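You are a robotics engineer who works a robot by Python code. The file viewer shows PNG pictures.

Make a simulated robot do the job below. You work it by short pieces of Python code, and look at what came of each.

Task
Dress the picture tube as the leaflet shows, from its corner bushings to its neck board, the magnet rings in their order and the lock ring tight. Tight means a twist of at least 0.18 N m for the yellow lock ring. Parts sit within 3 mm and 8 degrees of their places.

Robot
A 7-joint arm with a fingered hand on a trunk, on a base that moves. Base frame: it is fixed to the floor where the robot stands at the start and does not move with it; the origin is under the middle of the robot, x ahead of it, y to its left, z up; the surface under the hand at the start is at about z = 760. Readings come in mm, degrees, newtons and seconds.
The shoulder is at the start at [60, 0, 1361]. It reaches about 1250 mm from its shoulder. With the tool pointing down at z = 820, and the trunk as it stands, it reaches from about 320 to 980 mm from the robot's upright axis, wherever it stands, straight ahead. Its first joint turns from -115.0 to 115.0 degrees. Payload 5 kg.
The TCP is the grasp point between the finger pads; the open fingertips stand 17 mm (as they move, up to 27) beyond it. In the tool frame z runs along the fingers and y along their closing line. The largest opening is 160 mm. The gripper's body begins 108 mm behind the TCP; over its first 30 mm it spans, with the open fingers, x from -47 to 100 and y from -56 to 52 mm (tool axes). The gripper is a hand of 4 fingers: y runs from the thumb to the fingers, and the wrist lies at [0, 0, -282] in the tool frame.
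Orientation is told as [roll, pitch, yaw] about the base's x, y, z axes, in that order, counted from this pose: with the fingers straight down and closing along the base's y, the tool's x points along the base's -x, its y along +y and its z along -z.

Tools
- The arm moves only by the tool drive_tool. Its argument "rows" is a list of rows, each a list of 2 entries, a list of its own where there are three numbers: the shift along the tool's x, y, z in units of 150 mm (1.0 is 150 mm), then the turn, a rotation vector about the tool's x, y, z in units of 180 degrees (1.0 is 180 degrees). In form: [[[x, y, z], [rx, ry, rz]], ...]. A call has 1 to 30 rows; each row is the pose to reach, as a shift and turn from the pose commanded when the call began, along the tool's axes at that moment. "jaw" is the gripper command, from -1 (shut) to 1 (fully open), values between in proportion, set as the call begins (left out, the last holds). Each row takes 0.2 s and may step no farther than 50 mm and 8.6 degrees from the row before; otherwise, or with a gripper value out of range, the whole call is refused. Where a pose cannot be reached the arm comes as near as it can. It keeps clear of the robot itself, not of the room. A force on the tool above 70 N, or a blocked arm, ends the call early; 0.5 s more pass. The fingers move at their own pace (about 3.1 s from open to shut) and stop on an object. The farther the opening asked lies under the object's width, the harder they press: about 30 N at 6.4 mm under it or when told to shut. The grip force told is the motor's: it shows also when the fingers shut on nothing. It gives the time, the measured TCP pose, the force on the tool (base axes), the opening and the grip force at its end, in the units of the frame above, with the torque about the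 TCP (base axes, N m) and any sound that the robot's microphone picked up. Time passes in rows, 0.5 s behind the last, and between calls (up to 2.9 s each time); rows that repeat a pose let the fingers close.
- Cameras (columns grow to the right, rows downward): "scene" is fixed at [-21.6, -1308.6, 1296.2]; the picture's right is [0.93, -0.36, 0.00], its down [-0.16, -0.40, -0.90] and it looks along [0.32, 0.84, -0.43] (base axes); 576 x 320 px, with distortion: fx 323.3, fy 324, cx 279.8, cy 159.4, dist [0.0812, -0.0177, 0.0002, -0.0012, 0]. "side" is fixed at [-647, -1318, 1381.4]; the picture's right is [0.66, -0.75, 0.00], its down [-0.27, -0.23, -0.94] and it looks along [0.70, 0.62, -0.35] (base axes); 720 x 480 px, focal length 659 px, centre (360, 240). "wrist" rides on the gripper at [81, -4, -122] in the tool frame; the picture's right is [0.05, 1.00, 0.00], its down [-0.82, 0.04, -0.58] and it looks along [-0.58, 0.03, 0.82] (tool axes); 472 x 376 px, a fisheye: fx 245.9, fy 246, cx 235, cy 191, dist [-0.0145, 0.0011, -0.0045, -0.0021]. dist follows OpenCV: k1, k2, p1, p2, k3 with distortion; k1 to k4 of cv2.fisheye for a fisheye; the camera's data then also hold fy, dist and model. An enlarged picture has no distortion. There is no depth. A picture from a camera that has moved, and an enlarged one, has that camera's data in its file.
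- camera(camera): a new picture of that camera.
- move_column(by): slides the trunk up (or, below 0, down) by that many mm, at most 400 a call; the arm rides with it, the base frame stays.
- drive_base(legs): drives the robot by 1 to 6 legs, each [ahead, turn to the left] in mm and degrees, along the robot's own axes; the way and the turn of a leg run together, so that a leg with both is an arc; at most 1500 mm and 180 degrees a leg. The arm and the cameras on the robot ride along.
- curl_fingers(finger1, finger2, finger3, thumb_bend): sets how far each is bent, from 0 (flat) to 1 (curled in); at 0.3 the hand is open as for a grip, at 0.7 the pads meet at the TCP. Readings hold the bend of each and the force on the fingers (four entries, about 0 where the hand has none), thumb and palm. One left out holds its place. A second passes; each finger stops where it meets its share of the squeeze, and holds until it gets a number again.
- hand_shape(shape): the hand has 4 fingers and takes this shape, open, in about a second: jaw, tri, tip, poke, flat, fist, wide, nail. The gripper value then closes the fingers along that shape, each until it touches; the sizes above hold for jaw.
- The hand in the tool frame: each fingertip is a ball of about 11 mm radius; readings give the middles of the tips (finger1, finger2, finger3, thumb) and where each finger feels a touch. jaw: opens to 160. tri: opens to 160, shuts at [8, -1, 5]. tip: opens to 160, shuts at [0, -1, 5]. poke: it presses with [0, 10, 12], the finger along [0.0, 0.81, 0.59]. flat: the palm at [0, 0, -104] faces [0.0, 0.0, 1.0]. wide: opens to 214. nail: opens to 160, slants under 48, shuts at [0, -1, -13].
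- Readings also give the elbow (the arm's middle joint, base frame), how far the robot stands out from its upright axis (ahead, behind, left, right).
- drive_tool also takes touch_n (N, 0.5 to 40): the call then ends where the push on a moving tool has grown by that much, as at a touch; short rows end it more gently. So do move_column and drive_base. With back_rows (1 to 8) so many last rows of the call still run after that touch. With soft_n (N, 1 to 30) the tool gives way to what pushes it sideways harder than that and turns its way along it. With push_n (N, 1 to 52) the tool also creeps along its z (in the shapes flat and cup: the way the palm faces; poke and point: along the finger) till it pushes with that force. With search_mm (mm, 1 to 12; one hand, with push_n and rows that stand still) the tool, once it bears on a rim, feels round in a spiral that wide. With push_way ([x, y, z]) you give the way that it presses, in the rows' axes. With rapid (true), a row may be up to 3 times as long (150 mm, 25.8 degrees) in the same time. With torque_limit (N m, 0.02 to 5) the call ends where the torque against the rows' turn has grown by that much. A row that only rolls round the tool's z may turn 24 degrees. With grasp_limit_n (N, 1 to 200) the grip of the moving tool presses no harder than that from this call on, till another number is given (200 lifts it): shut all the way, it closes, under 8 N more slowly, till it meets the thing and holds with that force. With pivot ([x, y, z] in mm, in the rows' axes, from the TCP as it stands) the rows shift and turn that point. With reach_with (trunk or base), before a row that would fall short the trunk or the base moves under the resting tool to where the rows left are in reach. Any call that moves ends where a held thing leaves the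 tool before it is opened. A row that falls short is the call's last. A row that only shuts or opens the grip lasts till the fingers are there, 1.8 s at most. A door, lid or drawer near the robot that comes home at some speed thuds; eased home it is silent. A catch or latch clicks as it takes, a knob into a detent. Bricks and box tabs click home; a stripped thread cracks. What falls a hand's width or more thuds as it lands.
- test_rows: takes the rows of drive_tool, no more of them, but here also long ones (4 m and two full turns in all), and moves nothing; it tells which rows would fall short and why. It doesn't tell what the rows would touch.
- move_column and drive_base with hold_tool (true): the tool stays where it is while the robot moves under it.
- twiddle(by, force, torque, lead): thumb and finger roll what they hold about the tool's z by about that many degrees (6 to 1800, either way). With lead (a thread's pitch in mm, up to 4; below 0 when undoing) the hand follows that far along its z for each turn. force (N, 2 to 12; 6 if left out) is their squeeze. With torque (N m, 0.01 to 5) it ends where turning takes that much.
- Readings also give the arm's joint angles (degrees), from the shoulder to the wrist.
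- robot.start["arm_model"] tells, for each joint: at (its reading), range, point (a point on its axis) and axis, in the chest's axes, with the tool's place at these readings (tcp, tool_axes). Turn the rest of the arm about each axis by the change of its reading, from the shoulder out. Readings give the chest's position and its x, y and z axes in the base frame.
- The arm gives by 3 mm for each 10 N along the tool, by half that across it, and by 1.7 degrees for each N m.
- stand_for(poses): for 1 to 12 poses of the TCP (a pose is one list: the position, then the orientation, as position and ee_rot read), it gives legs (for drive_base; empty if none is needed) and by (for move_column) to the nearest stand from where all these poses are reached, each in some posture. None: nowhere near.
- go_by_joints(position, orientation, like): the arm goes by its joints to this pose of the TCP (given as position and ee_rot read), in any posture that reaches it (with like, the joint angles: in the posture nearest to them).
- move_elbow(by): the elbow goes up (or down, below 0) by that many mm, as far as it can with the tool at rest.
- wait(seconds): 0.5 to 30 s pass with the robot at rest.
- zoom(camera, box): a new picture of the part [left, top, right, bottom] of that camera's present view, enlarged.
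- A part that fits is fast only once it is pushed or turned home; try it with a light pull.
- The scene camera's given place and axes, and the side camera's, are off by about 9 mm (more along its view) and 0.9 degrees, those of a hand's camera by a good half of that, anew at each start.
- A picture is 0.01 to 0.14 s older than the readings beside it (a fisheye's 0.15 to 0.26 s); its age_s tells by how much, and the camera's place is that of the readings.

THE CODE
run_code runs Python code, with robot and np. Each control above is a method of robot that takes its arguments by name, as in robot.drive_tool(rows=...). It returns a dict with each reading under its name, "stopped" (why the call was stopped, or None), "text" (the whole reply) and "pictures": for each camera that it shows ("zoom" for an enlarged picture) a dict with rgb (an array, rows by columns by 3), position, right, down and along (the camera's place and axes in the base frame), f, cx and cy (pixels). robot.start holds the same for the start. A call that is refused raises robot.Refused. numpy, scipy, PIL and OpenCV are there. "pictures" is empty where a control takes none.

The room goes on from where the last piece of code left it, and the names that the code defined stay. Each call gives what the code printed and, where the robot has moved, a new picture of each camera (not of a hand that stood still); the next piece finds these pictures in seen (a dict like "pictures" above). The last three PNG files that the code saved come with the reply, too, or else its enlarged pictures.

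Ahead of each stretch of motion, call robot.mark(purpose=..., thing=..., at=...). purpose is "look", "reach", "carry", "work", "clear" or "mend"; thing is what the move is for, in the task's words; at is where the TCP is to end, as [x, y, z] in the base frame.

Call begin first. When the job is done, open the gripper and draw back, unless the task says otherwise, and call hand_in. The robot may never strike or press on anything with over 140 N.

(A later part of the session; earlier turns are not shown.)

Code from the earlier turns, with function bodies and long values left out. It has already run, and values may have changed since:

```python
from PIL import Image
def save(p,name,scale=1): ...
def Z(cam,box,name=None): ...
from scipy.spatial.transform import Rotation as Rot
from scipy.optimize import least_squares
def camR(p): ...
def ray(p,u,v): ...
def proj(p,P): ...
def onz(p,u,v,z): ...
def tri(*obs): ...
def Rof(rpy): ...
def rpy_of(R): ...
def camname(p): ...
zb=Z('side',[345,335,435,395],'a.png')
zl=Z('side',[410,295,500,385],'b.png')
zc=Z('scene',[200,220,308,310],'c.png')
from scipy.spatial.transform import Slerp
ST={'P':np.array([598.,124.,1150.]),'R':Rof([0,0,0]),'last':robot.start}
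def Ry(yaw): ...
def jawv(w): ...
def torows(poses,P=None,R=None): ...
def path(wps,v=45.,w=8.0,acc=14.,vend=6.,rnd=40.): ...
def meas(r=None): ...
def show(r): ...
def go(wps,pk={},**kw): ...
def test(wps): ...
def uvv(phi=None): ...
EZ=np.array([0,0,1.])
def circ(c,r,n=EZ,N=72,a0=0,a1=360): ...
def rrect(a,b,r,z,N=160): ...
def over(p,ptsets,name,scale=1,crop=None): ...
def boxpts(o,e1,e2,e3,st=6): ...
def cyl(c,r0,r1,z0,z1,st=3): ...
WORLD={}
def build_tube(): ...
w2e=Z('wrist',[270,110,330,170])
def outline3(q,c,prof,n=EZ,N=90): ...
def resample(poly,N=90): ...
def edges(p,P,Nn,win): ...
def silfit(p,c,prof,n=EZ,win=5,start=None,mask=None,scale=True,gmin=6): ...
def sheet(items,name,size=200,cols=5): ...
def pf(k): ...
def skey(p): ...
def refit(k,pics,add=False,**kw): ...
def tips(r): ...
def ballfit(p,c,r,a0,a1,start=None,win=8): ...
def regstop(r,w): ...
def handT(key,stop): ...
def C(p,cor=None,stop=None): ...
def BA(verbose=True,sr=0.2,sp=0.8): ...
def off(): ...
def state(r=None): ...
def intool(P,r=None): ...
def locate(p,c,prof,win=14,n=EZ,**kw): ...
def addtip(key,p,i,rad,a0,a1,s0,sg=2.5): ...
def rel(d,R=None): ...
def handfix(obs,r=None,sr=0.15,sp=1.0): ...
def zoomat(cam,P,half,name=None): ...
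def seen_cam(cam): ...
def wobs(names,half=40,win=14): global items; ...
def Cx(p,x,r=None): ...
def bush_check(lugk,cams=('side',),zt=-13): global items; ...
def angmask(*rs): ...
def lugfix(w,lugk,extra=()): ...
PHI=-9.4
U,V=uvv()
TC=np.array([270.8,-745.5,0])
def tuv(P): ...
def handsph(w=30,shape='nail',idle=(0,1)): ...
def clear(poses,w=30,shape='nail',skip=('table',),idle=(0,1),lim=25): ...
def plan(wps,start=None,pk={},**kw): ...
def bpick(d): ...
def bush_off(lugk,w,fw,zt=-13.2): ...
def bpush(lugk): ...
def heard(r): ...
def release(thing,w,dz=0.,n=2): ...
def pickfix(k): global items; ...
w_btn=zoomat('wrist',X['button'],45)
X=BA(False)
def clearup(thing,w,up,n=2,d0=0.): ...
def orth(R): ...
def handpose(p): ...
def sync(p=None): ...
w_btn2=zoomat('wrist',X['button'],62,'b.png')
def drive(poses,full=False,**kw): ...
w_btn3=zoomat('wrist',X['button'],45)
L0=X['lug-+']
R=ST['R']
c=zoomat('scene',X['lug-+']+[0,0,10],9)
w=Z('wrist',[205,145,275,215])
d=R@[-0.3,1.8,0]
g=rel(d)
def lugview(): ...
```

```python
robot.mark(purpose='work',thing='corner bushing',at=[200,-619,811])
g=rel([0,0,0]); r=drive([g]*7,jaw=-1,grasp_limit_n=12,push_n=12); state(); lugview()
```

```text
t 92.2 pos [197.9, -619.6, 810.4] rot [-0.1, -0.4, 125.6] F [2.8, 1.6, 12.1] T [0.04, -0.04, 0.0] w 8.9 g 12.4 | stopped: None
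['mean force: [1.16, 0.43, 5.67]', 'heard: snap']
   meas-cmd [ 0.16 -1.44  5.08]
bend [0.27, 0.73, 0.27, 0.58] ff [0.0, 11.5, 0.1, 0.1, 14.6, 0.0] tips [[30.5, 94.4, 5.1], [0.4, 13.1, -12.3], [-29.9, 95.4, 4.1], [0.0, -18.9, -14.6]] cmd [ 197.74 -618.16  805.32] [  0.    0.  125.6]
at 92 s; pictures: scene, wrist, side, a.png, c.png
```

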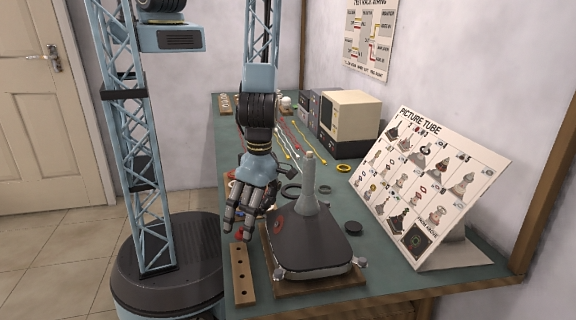

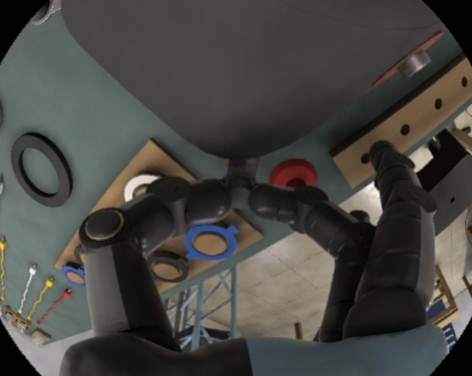

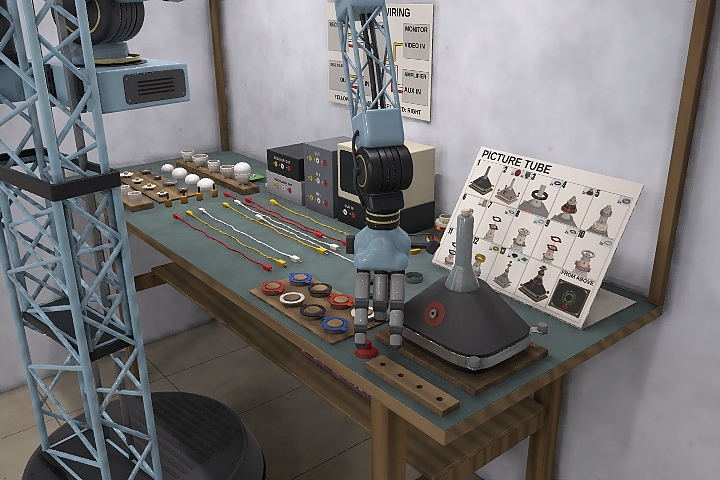

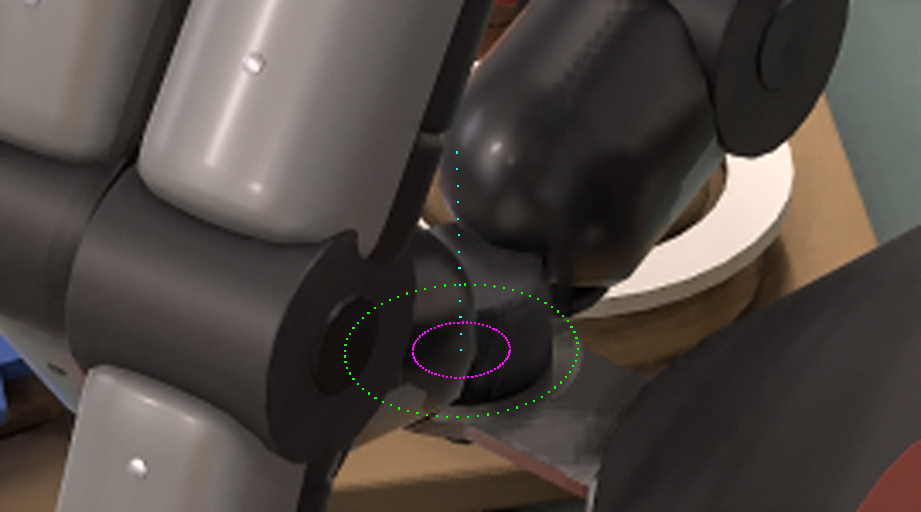

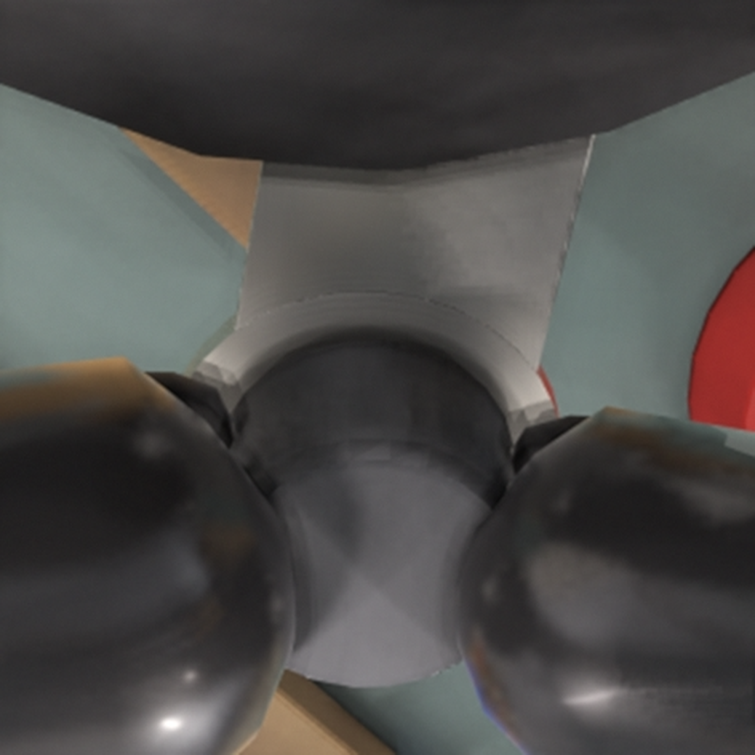

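```python
A=X['anodecap']; print(A)
cp=[(21.5,-22),(17,-14),(8.8,-12),(8.8,-1.5),(7.3,0)]
im1=over(zb,[circ(A+[0,0,dz],r) for r,dz in cp],None,3,crop=(60,20,290,200))
im2=over(zc,[circ(A+[0,0,dz],r) for r,dz in cp],None,8,crop=(205,15,290,80))
S=Image.new('RGB',(1380,540)); S.paste(im1,(0,0)); S.paste(im2,(690,0)); S.save('a.png')
BT=X['button'].copy(); th=np.radians(57)
def nrm(th,az=180+PHI): return np.array([np.sin(th)*np.cos(np.radians(az)),np.sin(th)*np.sin(np.radians(az)),np.cos(th)])
n=nrm(th); s_b=zoomat('side',BT,22); c_b=zoomat('scene',BT,20)
bp=[zl,c_b,w2e,w_btn,w_btn2,w_btn3]
S=Image.new('RGB',(1440,800))
for i,p in enumerate(bp):
    im=over(p,[circ(BT,7,n),circ(BT-n*7,21,n)],None,1); im.thumbnail((480,400)); S.paste(im,((i%3)*480,(i//3)*400))
S.save('b.png')
```

```text
[ 144.95 -628.55  782.47]
at 92 s; pictures: a.png, b.png
```

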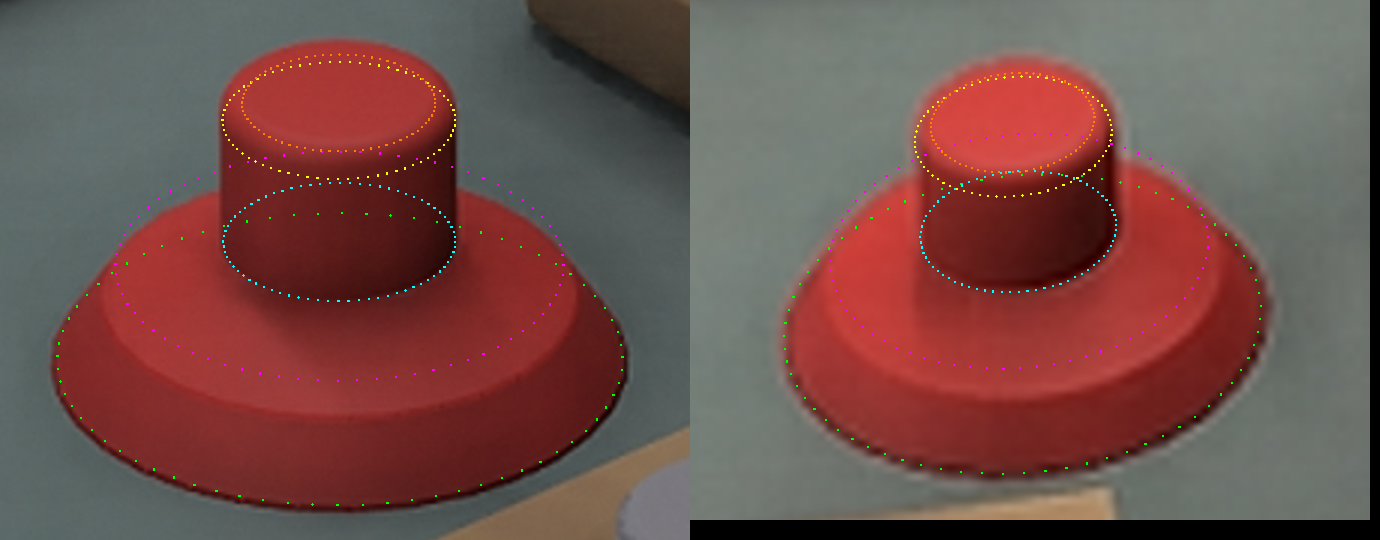

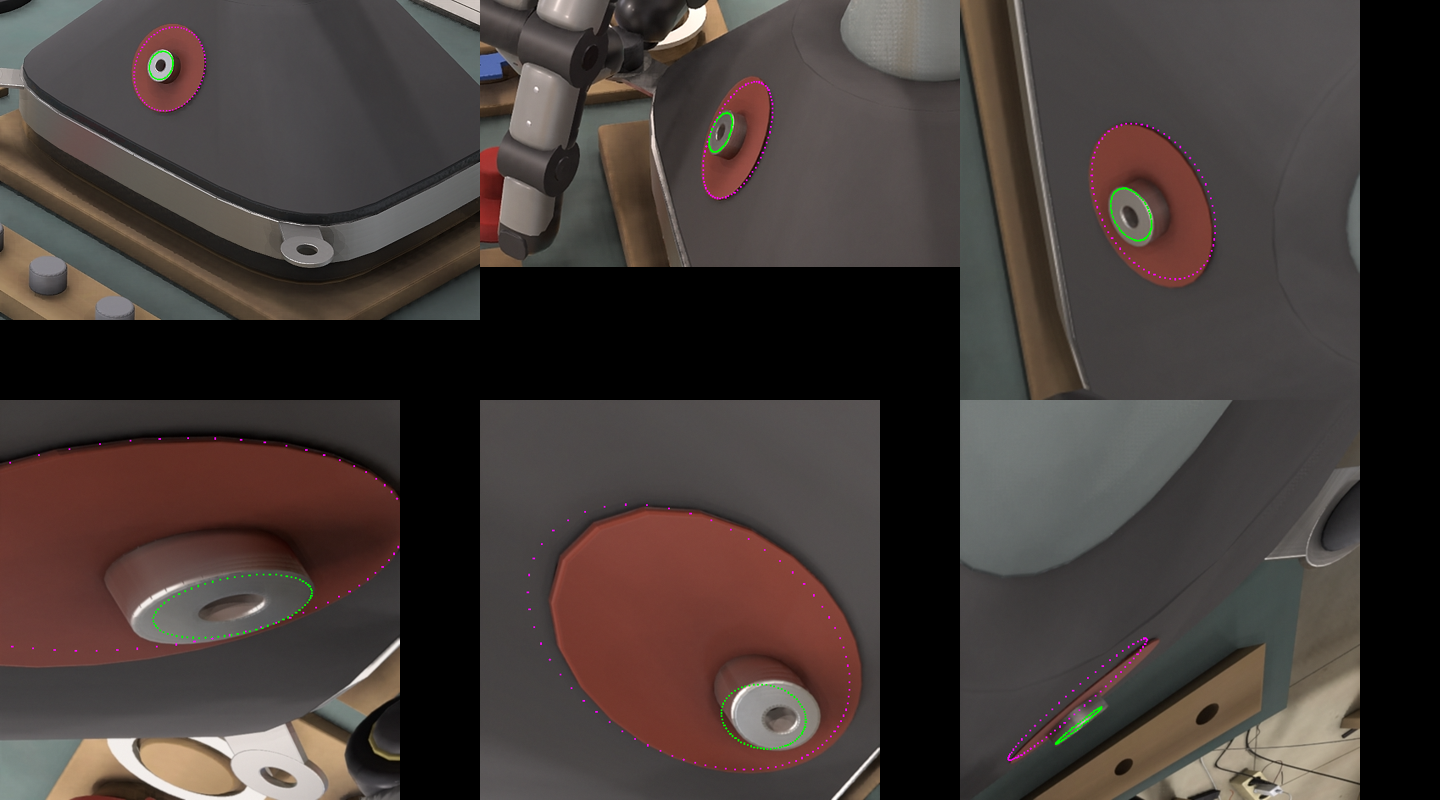

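```python
def circpts(p,c,r,n,win=10,start=None,mask=None):
    f=silfit(p,c,[(r,0)],n=n,win=win,start=start,mask=mask); 
    # second pass with free ellipse
    return f
def cres(q,pts,c,r,n):
    o=q['position']; Rm=camR(q); d=np.c_[(pts[:,0]-q['cx'])/q['f'],(pts[:,1]-q['cy'])/q['f'],np.ones(len(pts))]@Rm
    t=((c-o)@n)/(d@n); P=o+d*t[:,None]; rad=P-c; rr=np.linalg.norm(rad,axis=1); Pn=c+rad/rr[:,None]*r
    # normal distance in the image
    Pt_=Pn+np.cross(n,rad/rr[:,None])*0.1; a=proj(q,Pn); b=proj(q,Pt_); T=(b-a)/np.linalg.norm(b-a,axis=1)[:,None]
    return (pts-a)[:,0]*T[:,1]-(pts-a)[:,1]*T[:,0]
items=[]; x=np.r_[BT,57,7,21.5,7.3]; use=[zl,c_b,w2e,w_btn2]; sh=np.zeros((4,2)); sh[3]=[15,3]
for it in range(3):
    n=nrm(x[3]); data=[]
    for i,p in enumerate(use):
        q=C(p)
        for c,r in((x[:3],x[6]),(x[:3]-n*x[4],x[5])):
            Pp,Nn=resample(outline3(q,c,[(r,0)],n)); Pp=Pp+sh[i]; d_,g_=edges(p,Pp,Nn,[9,4,2.5][it]*(1 if r>10 or i>1 else 0.6)); data.append((Pp+d_[:,None]*Nn)[g_>6])
    def f(y):
        n=nrm(y[3]); r=[]
        for i,p in enumerate(use):
            q=C(p); s_=y[7+2*i:9+2*i]; mm=np.linalg.norm(y[:3]-q['position'])/q['f']
            r+=[cres(q,data[2*i]-s_,y[:3],y[6],n),cres(q,data[2*i+1]-s_,y[:3]-n*y[4],y[5],n),s_*mm/[0.1,0.1,0.15,0.6][i]]
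        return np.concatenate(r)
    s=least_squares(f,np.r_[x,sh.ravel()],loss='cauchy',f_scale=0.7); x=s.x[:7]; sh=s.x[7:].reshape(4,2); print(x,sh.ravel())
BT=x[:3]; TH=x[3]; NB=nrm(TH); HB=x[4]; print(tuv(BT),NB)
S=Image.new('RGB',(1440,400))
for i,p in enumerate(use[:3]):
    q=dict(C(p)); q['rgb']=p['rgb']; q['cx']+=sh[i,0]; q['cy']+=sh[i,1]; u,v=proj(q,BT-NB*HB)[0]; h=30*q['f']/np.linalg.norm(BT-q['position'])
    S.paste(over(q,[circ(BT,x[6],NB),circ(BT-NB*HB,x[5],NB)],None,200/h,crop=(u-h,v-h,u+h,v+h)),(i*480,0))
S.save('a.png')
```

```text
[ 198.57 -734.35  851.91   57.55    5.73   21.75    7.9 ] [-1.14 -6.37  2.13 -7.15  3.91 -0.09  2.13 -0.75]
[ 198.56 -734.42  851.68   57.58    5.7    21.85    7.99] [-1.31 -7.11  1.96 -8.29  4.22  0.22  0.77 -0.57]
[ 198.48 -734.45  851.67   57.58    5.69   21.86    8.  ] [-1.24 -7.24  2.2  -8.44  4.57  0.05  0.26 -0.72]
[-73.15  -0.91 851.67] [-0.85  0.14  0.51]
at 92 s; pictures: a.png
```

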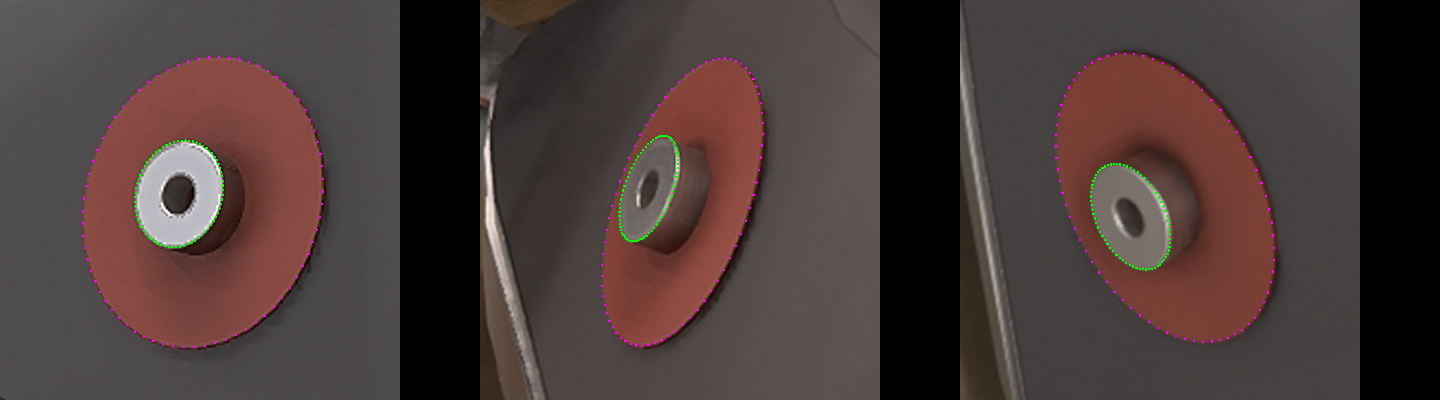

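```python
BT,res=tri(*[(C(p),*(proj(C(p),BT)[0]+sh[i])) for i,p in enumerate(use[:3])]); print(BT,res,tuv(BT))
WORLD['lug-+']=np.vstack([cyl(X['lug-+'],12,12,809,811),cyl(X['lug-+'],9,9,811,821)])
WORLD['holder']=boxpts(TC-U*180-V*127+EZ*760,U*40,V*180,EZ*12.6,4)
RINGS=['redA','blueA','whiteA','blackA','blackB','redB','blueB','whiteB']
WORLD['ringboard']=np.vstack([cyl(X[k],26,26,764,781) for k in RINGS])
A=X['anodecap']
for y in(-189.4,-200,-210): print(y,clear([(np.r_[A[:2],785],Ry(y))],w=34,shape='tip',skip=('table','anodecap'),idle=(0,)),'| idle in',clear([(np.r_[A[:2],785],Ry(y))],w=18,shape='tip',skip=('table','anodecap'),idle=(1,)))
print('open',clear([(np.r_[A[:2],z],Ry(-200)) for z in(860,840)],w=160,shape='tip',idle=(0,)))
zb_=-NB; yb_=-V; RB=np.c_[np.cross(yb_,zb_),yb_,zb_]; print(rpy_of(RB))
PB=BT-NB*HB+NB*24.5
print('at button',clear([(PB,RB)],w=18,shape='tip',idle=(0,1)))
print(test([(np.r_[A[:2],860],Ry(-200)),(np.r_[A[:2],785],Ry(-200)),(np.r_[A[:2],860],Ry(-200)),(PB+NB*50,RB),(PB,RB)]))
```

```text
[ 199.24 -733.64  853.83] [0.3, 0.2, 0.1] [-72.54   0.01 853.83]
-189.4 {'funnel': (12.0, 0, [35.0, 105.0, -35.0]), 'plate': (18.2, 0, [30.0, 124.0, -15.0]), 'holder': (4.0, 0, [0.0, 28.0, 6.0]), 'ringboard': (23.0, 0, [0.0, -43.0, -17.0])} | idle in {'funnel': (11.8, 0, [35.0, 86.0, -23.0]), 'plate': (3.8, 0, [30.0, 95.0, 4.0]), 'holder': (-2.9, 0, [-30.0, 95.0, 4.0])}
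-200 {'lug-+': (23.3, 0, [5.0, -43.0, -17.0]), 'holder': (4.5, 0, [0.0, 28.0, 6.0]), 'ringboard': (23.7, 0, [0.0, -43.0, -17.0])} | idle in {'plate': (20.9, 0, [30.0, 95.0, 4.0]), 'lug-+': (21.7, 0, [5.0, -37.0, -17.0]), 'holder': (0.8, 0, [30.0, 95.0, 4.0])}
-210 {'plate': (20.7, 0, [0.0, -30.0, 4.0]), 'lug-+': (16.0, 0, [5.0, -43.0, -17.0]), 'holder': (5.7, 0, [0.0, 28.0, 6.0])} | idle in {'plate': (23.4, 0, [0.0, -22.0, 4.0]), 'lug-+': (15.3, 0, [5.0, -37.0, -17.0]), 'holder': (-2.9, 0, [30.0, 95.0, 4.0])}
open {}
[  0.    59.23 170.6 ]
at button {'funnel': (10.3, 0, [0.0, 20.0, 6.0]), 'lug--': (6.8, 0, [-30.0, 95.0, 4.0])}
every row is in reach
fingertips at the last pose, as now bent (base frame): [[187.0, -830.0, 888.0], [171.0, -744.0, 871.0], [155.0, -824.0, 837.0], [174.0, -712.0, 873.0]]
at 92 s; pictures: scene, wrist, side
```

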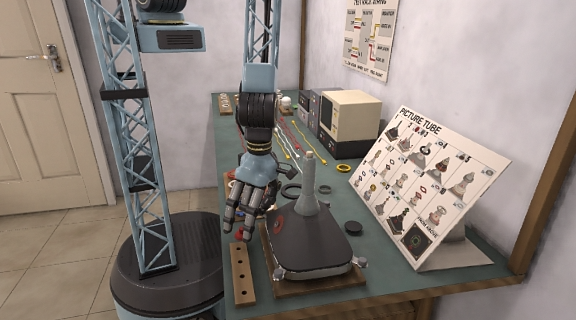

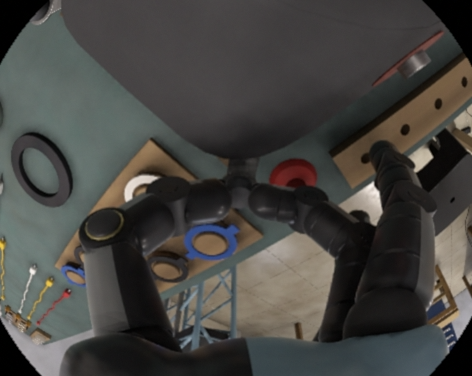

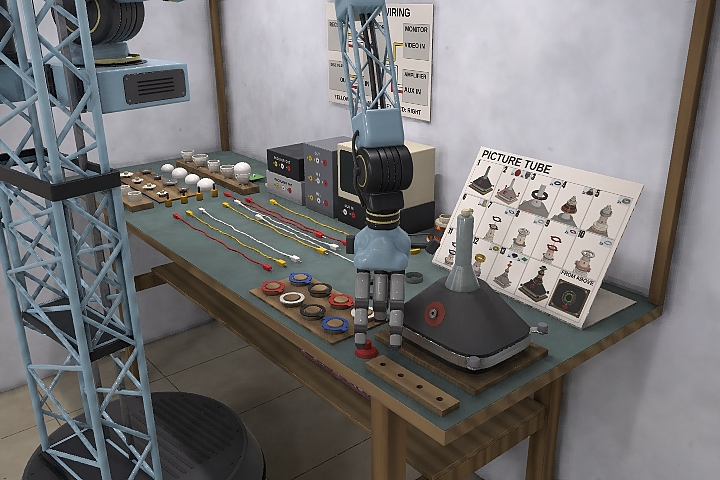

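```python
YA=-197; P=ST['P']
robot.mark(purpose='clear',thing='corner bushing',at=[145,-628,850])
first=[rel([0,0,2]),rel([0,0,4]),rel([0,0,6])]; ST['P']=P+[0,0,6]
ps=plan([(P+[0,0,42],ST['R']),(np.r_[A[:2],850],Ry(YA))],pk=dict(rnd=12,acc=9,vend=10),skip=('table','lug-+')); ST['P']=P
r=drive(first+ps,jaw=jawv(32))
robot.mark(purpose='reach',thing='anode cap',at=[145,-629,785])
r=robot.hand_shape(shape='tip'); ST['last']=r
ps=path([(np.r_[A[:2],792],Ry(YA))],v=6,acc=2,vend=3); print(len(ps))
r=drive(ps,jaw=jawv(34)); state(); sync()
KN=[(7.3,0),(9,-1.7),(9,-8)]; AT=np.r_[A[:2],783.5]
w=zoomat('wrist',AT,55,'a.png'); s=zoomat('side',X['lug-+'],25,'b.png')
f=silfit(w,AT,[(22,-23)],win=14,mask=angmask((200,340),(50,130))); sheet([(w,f,'cap')],'c.png',400); bb=onz(C(w),*f['uv'],783.5); print(bb,intool(bb),meas()[0],f['dr'])
```

```text
10 rows {'funnel': (21.6, 0, [0.0, -28.0, -14.0])}
t 95.3 pos [144.0, -629.5, 852.9] rot [-0.2, -0.3, 162.8] F [-0.6, 0.3, -0.7] T [0.01, -0.04, 0.0] w 31.5 g 0.1 | stopped: None
   meas-cmd [-0.95 -0.95  2.9 ]
12
t 99.1 pos [143.9, -630.2, 794.2] rot [-0.3, -0.2, 162.8] F [-0.5, 0.9, 0.1] T [-0.03, 0.02, 0.0] w 35.9 g 0.0 | stopped: None
   meas-cmd [-1.05 -1.65  2.2 ]
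bend [0.02, 0.63, 0.04, 0.6] ff [0.0, 0.0, 0.0, 0.0, 0.1, 0.1] tips [[30.3, 123.6, -14.3], [0.3, 25.4, 5.7], [-30.1, 119.8, -10.8], [0.4, -33.3, 4.1]] cmd [ 144.95 -628.55  792.  ] [  0.   0. 163.]
[ 144.95 -629.86  783.5 ] [-0.09 -1.73 11.13] [ 144.58 -631.61  794.62] 0.007392362257290162
at 99 s; pictures: scene, wrist, side, a.png, b.png, c.png
```

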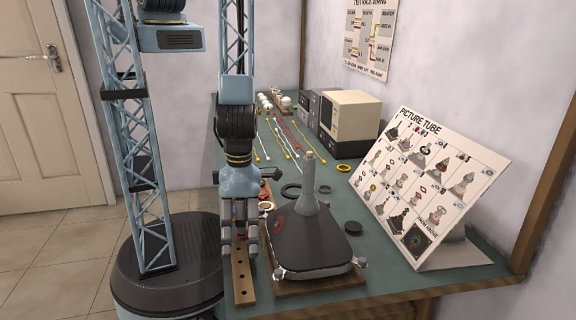

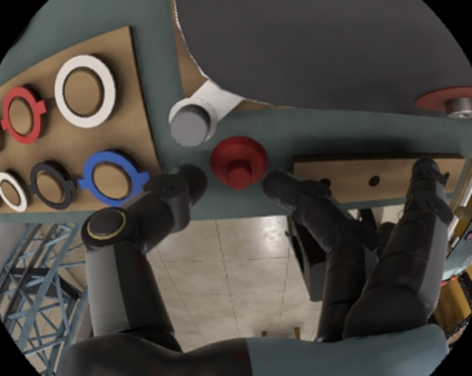

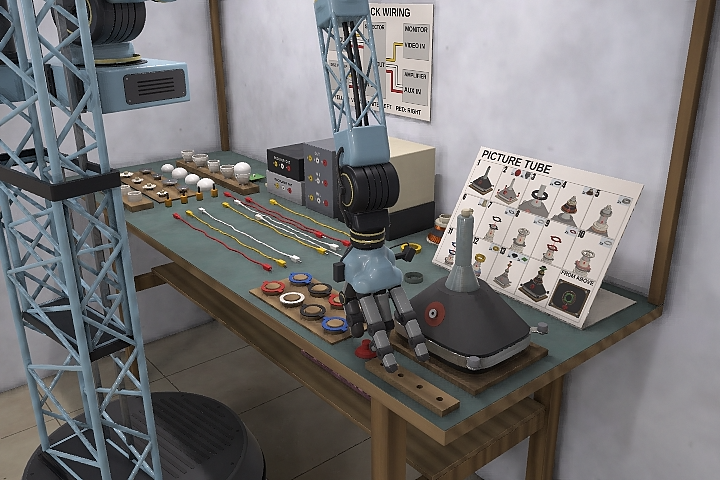

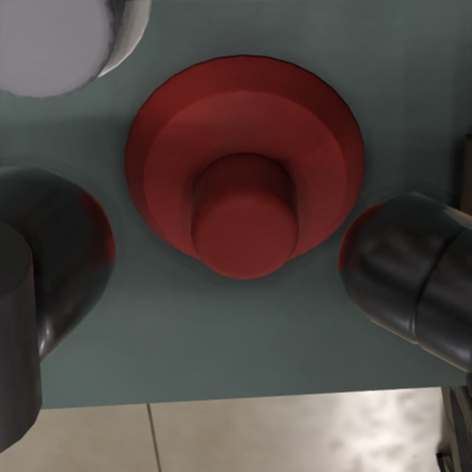

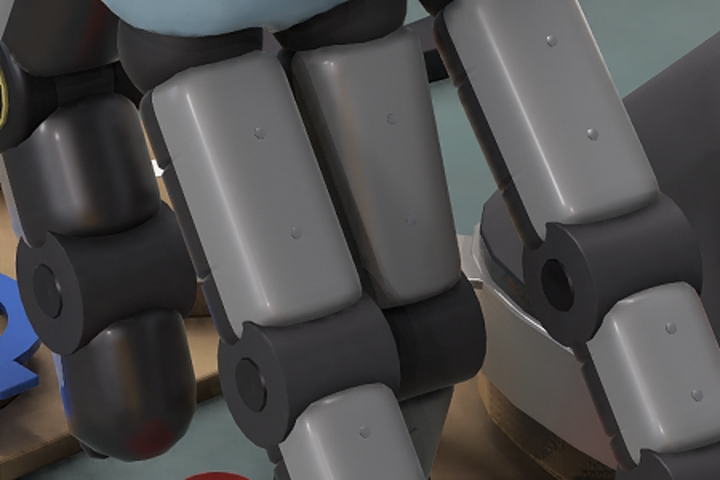

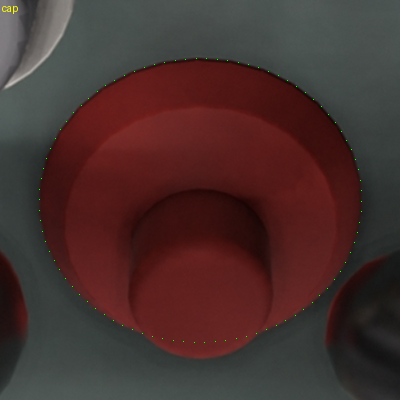

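```python
ST['P']=ST['P']+[-0.8,-1.6,2.4]
r=go([(np.r_[ST['P'][:2]+[0.3,0.8],785.3],ST['R'])],pk=dict(v=4,acc=3,vend=2),touch_n=3)
g=rel([0,0,0]); r=drive([g],jaw=-1,grasp_limit_n=15); state(); sync()
w=Z('wrist',[185,120,295,230],'a.png'); s=zoomat('side',A,25,'b.png'); c=zoomat('scene',A,20,'c.png'); print(r['text'])
```

```text
t 100.5 pos [144.9, -629.9, 784.0] rot [-0.2, -0.2, 162.8] F [-0.3, -0.2, -0.4] T [-0.02, 0.05, 0.0] w 35.4 g 0.0 | stopped: None
   meas-cmd [ 0.45 -0.55 -1.3 ]
t 102.0 pos [144.4, -629.3, 786.2] rot [0.0, -0.3, 162.7] F [-0.2, -1.8, 3.8] T [-0.07, 0.05, 0.01] w 12.6 g 0.1 | stopped: None
['mean force: [-0.12, -0.35, 0.93]']
   meas-cmd [-0.05  0.05  0.9 ]
bend [0.04, 0.67, 0.04, 0.65] ff [0.0, 4.4, 0.0, 0.0, 1.1, 0.0] tips [[30.4, 121.4, -11.4], [-0.4, 14.6, 6.8], [-29.9, 121.2, -10.9], [-0.8, -23.7, 3.7]] cmd [ 144.45 -629.35  785.3 ] [  0.   0. 163.]
time_s: 102.0
position: [144.4, -629.3, 786.2]
ee_rot: [0.0, -0.3, 162.7]
ft_force: [-0.2, -1.8, 3.8]
mean force: [-0.12, -0.35, 0.93]
torque: [-0.07, 0.05, 0.01]
grip_width: 12.6
grip_force: 0.1
shape: tip
bend: [0.04, 0.67, 0.04, 0.65]
finger forces: [0.0, 4.4, 0.0, 0.0, 1.1, 0.0]
fingertips: [[30.4, 121.4, -11.4], [-0.4, 14.6, 6.8], [-29.9, 121.2, -10.9], [-0.8, -23.7, 3.7]]
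touch: [-, [1.5, 13.2, 19.1], -, [-2.1, -11.7, 4.8]]
joint angles: [73.2, 67.7, -11.4, 98.2, 35.8, 17.8, -4.8]
elbow: [192.6, -457.5, 1495.6]
joints allow a turn about the tool's z of: [200.0, -250.0]
trunk travel left (down, up): [-701.0, 289.0]
robot x, y, heading: [0.6, 0.8, -0.1]
stands out: [310.0, 310.0, 350.0, 772.0]
chest position: [-0.1, 0.3, 1345.9]
chest axes: [[1.0, -0.0001, 0.0], [0.0001, 1.0, 0.0002], [0.0, -0.0002, 1.0]]
at 102 s; pictures: scene, wrist, side, a.png, b.png, c.png
```

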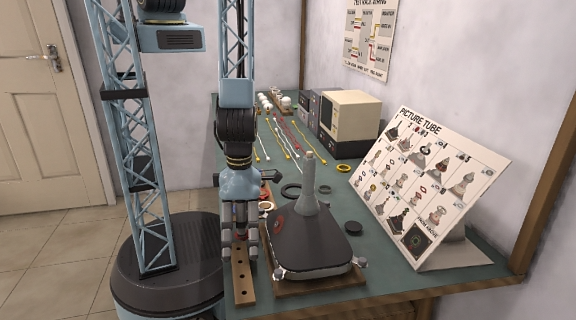

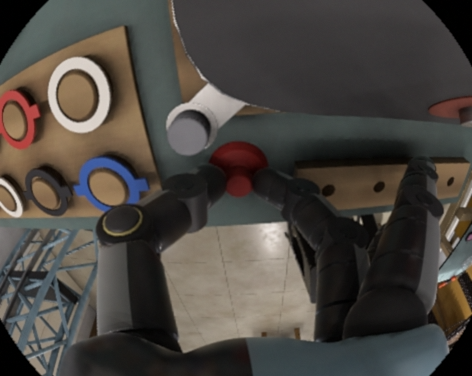

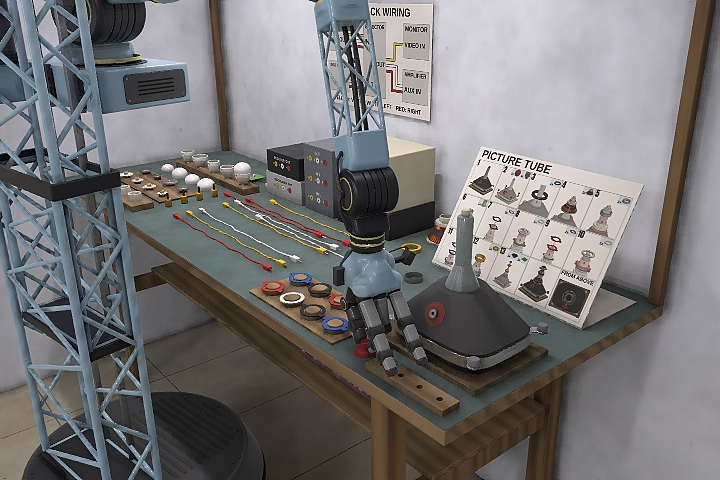

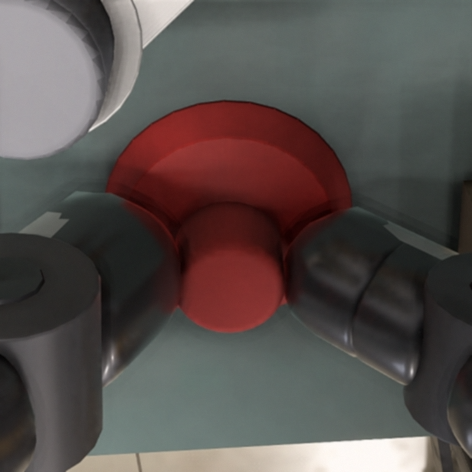

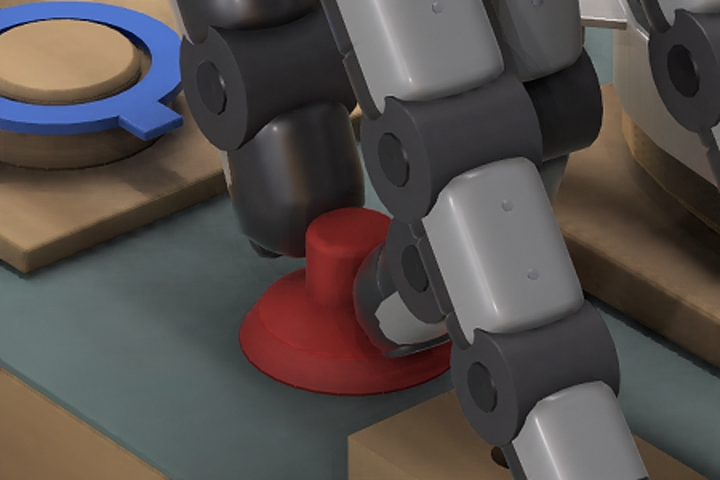

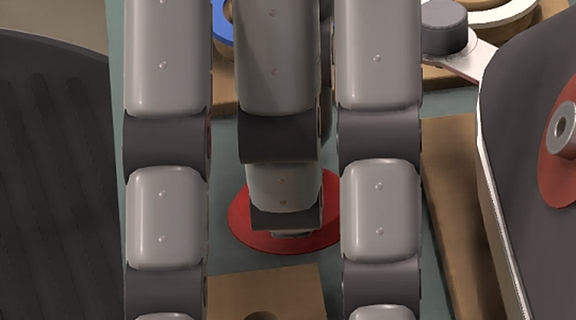

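```python
del WORLD['anodecap']
up=np.cross(yb_,zb_); a=np.radians(8); yb2=yb_*np.cos(a)+up*np.sin(a); RB=np.c_[np.cross(yb2,zb_),yb2,zb_]
DISC=BT-NB*HB; PB=DISC+NB*24.8-RB@[0,-1.5,0]
P=ST['P']; Rmid=Slerp([0,1],Rot.from_matrix([ST['R'],RB]))(0.55).as_matrix()
wps=[(P+[0,0,45],ST['R']),([128,-680,885],Rmid),(PB+NB*50,RB),(PB+NB*19,RB)]
ps=plan(wps,pk=dict(rnd=15,vend=3,acc=7,v=40),shape='tip',w=16,skip=('table','holder'))
print(clear(ps,S=None) if False else '',test(wps))
robot.mark(purpose='carry',thing='anode cap',at=PB.round().tolist())
r=drive(ps); state(); print(r['joint angles']); sync()
w=Z('wrist',[175,95,305,225],'a.png'); s=zoomat('side',BT+NB*15,30,'b.png'); c=zoomat('scene',BT+NB*15,25,'c.png')
```

```text
15 rows {'funnel': (23.8, 0, [35.0, 86.0, -23.0]), 'plate': (18.8, 0, [30.0, 95.0, 4.0]), 'lug-+': (22.8, 0, [5.0, -37.0, -17.0])}
 every row is in reach
fingertips at the last pose, as now bent (base frame): [[162.0, -846.0, 918.0], [172.0, -746.0, 871.0], [131.0, -849.0, 867.0], [173.0, -707.0, 868.0]]
t 106.6 pos [167.6, -729.3, 873.0] rot [12.1, 57.9, -175.2] F [0.3, -0.3, -0.5] T [0.0, -0.01, 0.01] w 12.7 g 15.3 | stopped: None
   meas-cmd [ 0.8   0.48 -0.5 ]
bend [0.15, 0.7, 0.15, 0.64] ff [0.0, 13.3, 0.0, 0.0, 13.4, 0.0] tips [[30.1, 107.5, -0.7], [0.3, 12.7, 6.4], [-30.1, 106.7, -0.8], [-0.1, -22.2, 2.9]] cmd [ 166.8  -729.78  873.5 ] [  13.16   58.31 -174.04]
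[93.6, 75.8, -10.0, 83.3, 84.8, 68.9, -74.3]
at 107 s; pictures: scene, wrist, side, a.png, b.png, c.png
```

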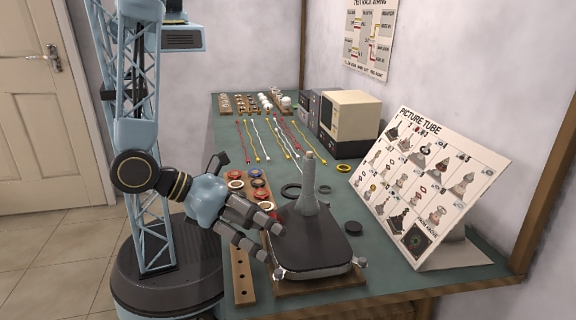

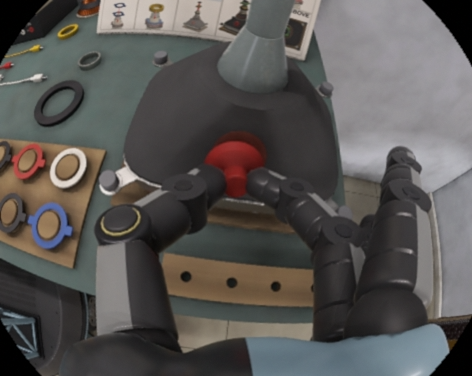

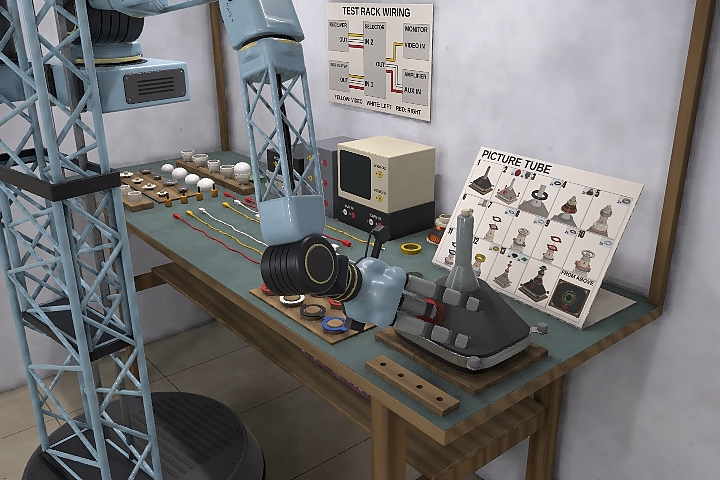

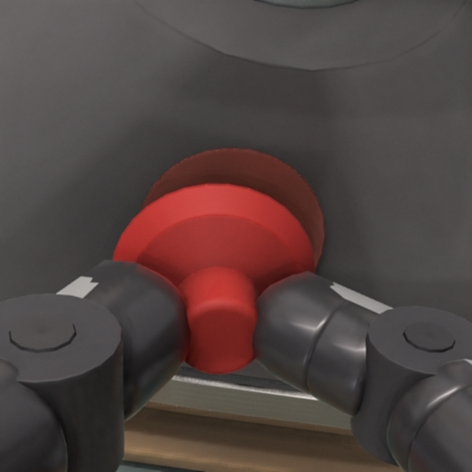

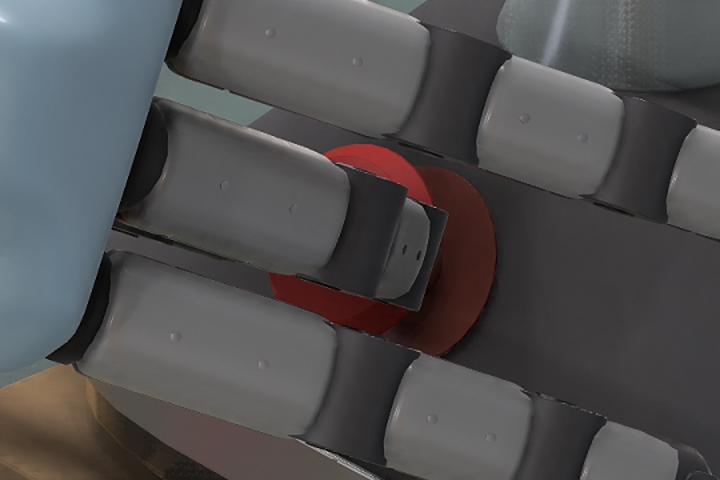

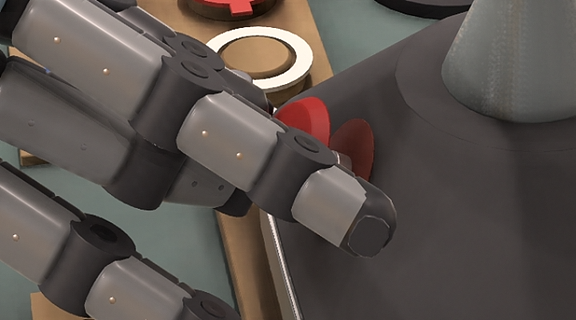

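```python
CAP=[(22,0),(18,5.8),(9,10),(9,21.3),(7.3,23)]
def capmodel(P,R,x):
    Rm=R@Rot.from_euler('yx',[x[3],x[4]],degrees=True).as_matrix(); n=-Rm[:,2]; piv=P+R@x[:3]; base=piv-n*18.5
    return base,n
def showcap(x,pics,name='a.png'):
    P,R=meas(); base,n=capmodel(P,R,x); S=Image.new('RGB',(1500,600))
    for i,p in enumerate(pics):
        q=C(p); u,v=proj(q,base+n*8)[0]; h=34*q['f']/np.linalg.norm(base-q['position'])
        S.paste(over(p,[circ(base+n*z,r,n) for r,z in CAP]+[circ(DISC,21.9,NB)],None,250/h,crop=(u-h,v-h,u+h,v+h)),(i*500,0))
    S.save(name)
showcap([0,-3,6,-18,0],[w,s,c])
```

```text
at 107 s; pictures: a.png
```

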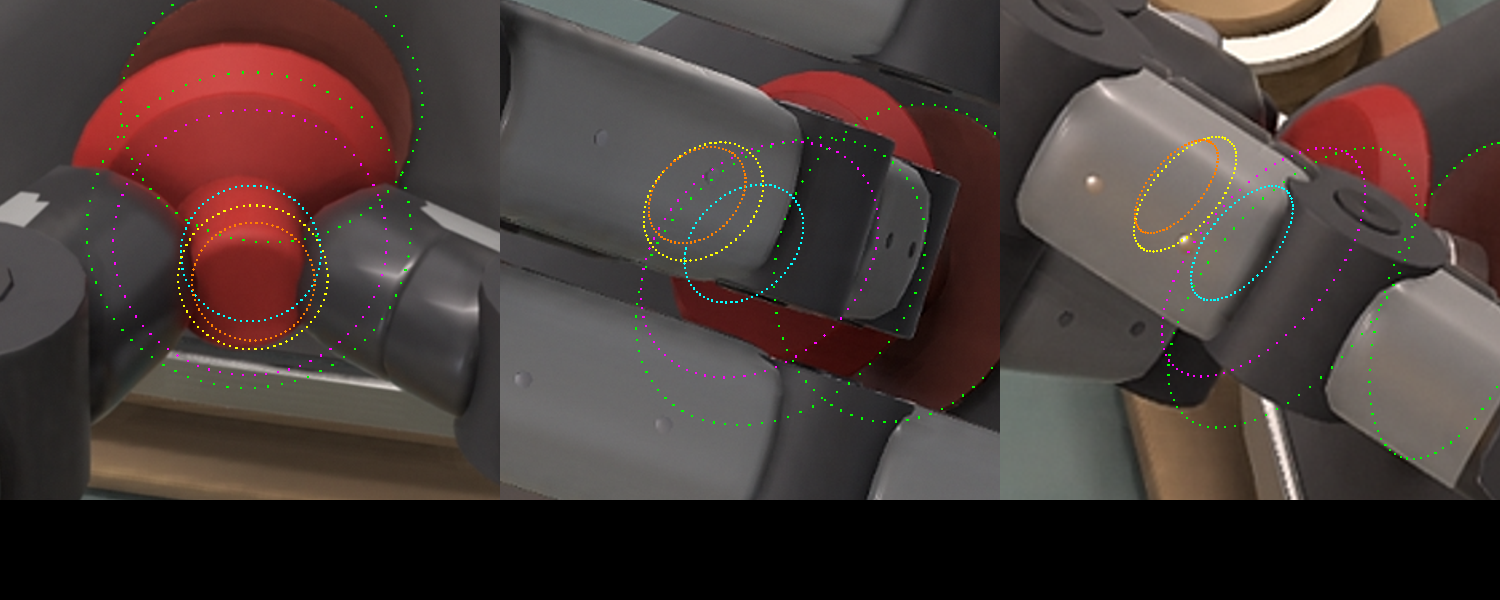

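```python
def arcedges(p,c,r,n,arcs,win,q=None,gmin=5):
    q=q or C(p); Pp,Nn=resample(outline3(q,c,[(r,0)],n),120); m=angmask(*arcs)(np.degrees(np.arctan2(Nn[:,1],Nn[:,0]))); d_,g_=edges(p,Pp[m],Nn[m],win)
    return (Pp[m]+d_[:,None]*Nn[m])[g_>gmin]
P,R=meas(); x=np.array([0,-3.5,6,7,0.])
spec=[(w,0,[(200,340)]),(w,1,[(215,325)]),(w,2,[(240,300)]),(w,3,[(55,125)]),(s,0,[(250,350),(85,120)]),(c,0,[(270,380)]),(c,1,[(270,370)])]
for win in (12,6,3):
    base,n=capmodel(P,R,x); data=[arcedges(p,base+n*CAP[i][1],CAP[i][0],n,arcs,win*(0.6 if p is c else 1)) for p,i,arcs in spec]
    def f(y):
        base,n=capmodel(P,R,y); return np.concatenate([cres(C(p),d_,base+n*CAP[i][1],CAP[i][0],n) for (p,i,arcs),d_ in zip(spec,data)]+[[y[4]/3]])
    x=least_squares(f,x,loss='cauchy',f_scale=1.5).x; print(x)
showcap(x,[w,s,c]); base,n=capmodel(P,R,x); print('rim centre - disc, in RB axes',RB.T@(base-DISC),'tilt',np.degrees(np.arccos(n@NB)),RB.T@n)
fd=silfit(w,DISC,[(21.9,0)],n=NB,win=12,mask=angmask((215,370))); print(fd['duv']*np.linalg.norm(DISC-w['position'])/w['f'],fd['dr'])
```

```text
[ 1.17 -4.48  3.55 -1.59  2.53]
[ 1.07 -4.42  3.81 -2.03  2.74]
[ 0.94 -4.38  4.07 -1.87  2.89]
rim centre - disc, in RB axes [ -1.45  -5.21 -22.07] tilt 3.674689448752673 [ 0.04  0.05 -1.  ]
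[-1.52  2.12] 0.030929214337265264
at 107 s; pictures: a.png
```

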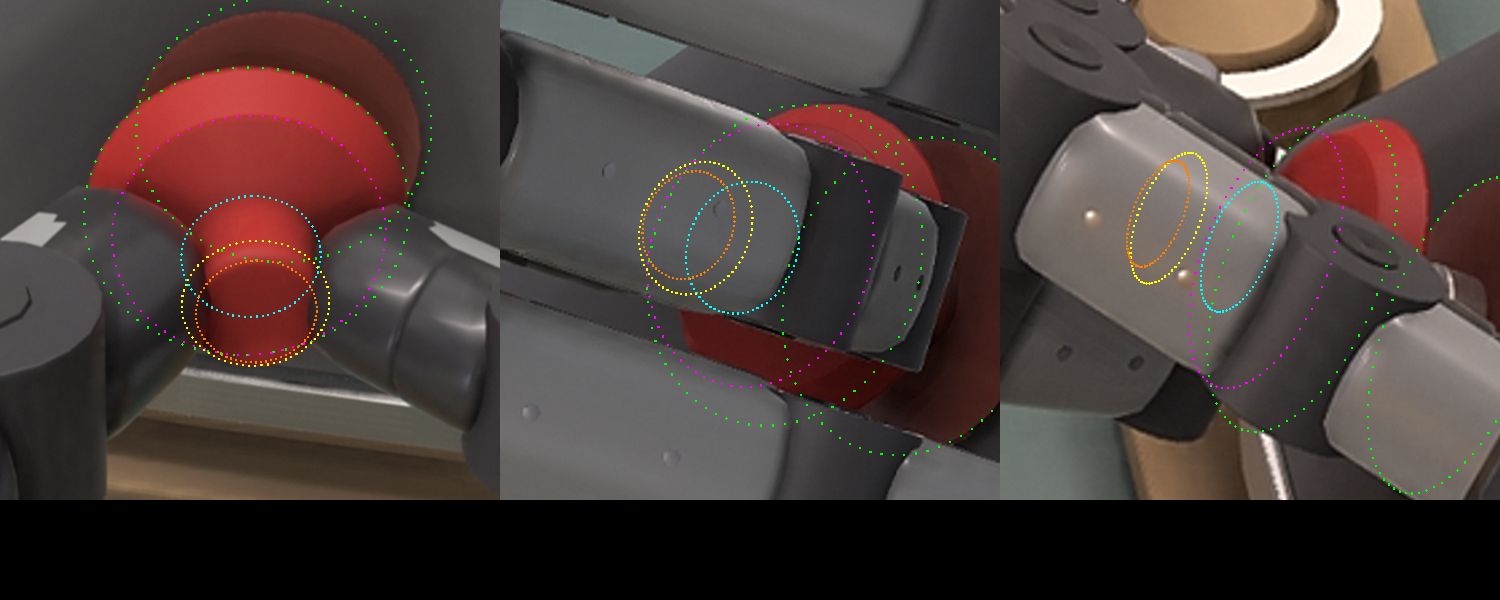

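```python
def shifted(p,t):
    q=dict(C(p)); q['position']=q['position']+t; return q
def capfit(w,s,c,x0,spec):
    P,R=meas(); y=np.r_[x0,0,0,0]
    dd=silfit(w,DISC,[(21.9,0)],n=NB,win=12,mask=angmask((225,345)))['pts']
    for it,win in enumerate((14,8,4,3)):
        Q=lambda p,y: shifted(p,y[5:]) if p is w else C(p)
        base,n=capmodel(P+y[5:],R,y); data=[arcedges(p,base+n*CAP[i][1],CAP[i][0],n,arcs,win*(0.7 if p is c else 1),q=Q(p,y)) if it>0 or p is w else np.zeros((0,2)) for p,i,arcs in spec]
        def f(y):
            base,n=capmodel(P+y[5:],R,y)
            return np.concatenate([cres(Q(p,y),d_,base+n*CAP[i][1],CAP[i][0],n) for (p,i,arcs),d_ in zip(spec,data) if len(d_)]+[cres(Q(w,y),dd,DISC,21.9,NB),[y[4]/1.5,(y[2]-5.5)/0.7],y[5:]/1.0])
        y=least_squares(f,y,loss='soft_l1',f_scale=1.0).x
    base,n=capmodel(P+y[5:],R,y); print(y,'rim-disc',RB.T@(base-DISC),'axis',RB.T@n)
    S=Image.new('RGB',(1500,500))
    for i,p in enumerate((w,s,c)):
        q=dict(Q(p,y)); q['rgb']=p['rgb']; u,v=proj(q,base+n*8)[0]; h=34*q['f']/np.linalg.norm(base-q['position'])
        S.paste(over(q,[circ(base+n*z,r,n) for r,z in CAP]+[circ(DISC,21.9,NB)],None,250/h,crop=(u-h,v-h,u+h,v+h)),(i*500,0))
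    S.save('a.png'); return y,base,n
y,base,n=capfit(w,s,c,x,spec)
```

```text
[ 6.16 -4.54 -4.87 -8.85  2.51  1.87 -1.55  0.94] rim-disc [  3.28  -3.74 -29.86] axis [ 0.16  0.05 -0.99]
at 107 s; pictures: a.png
```

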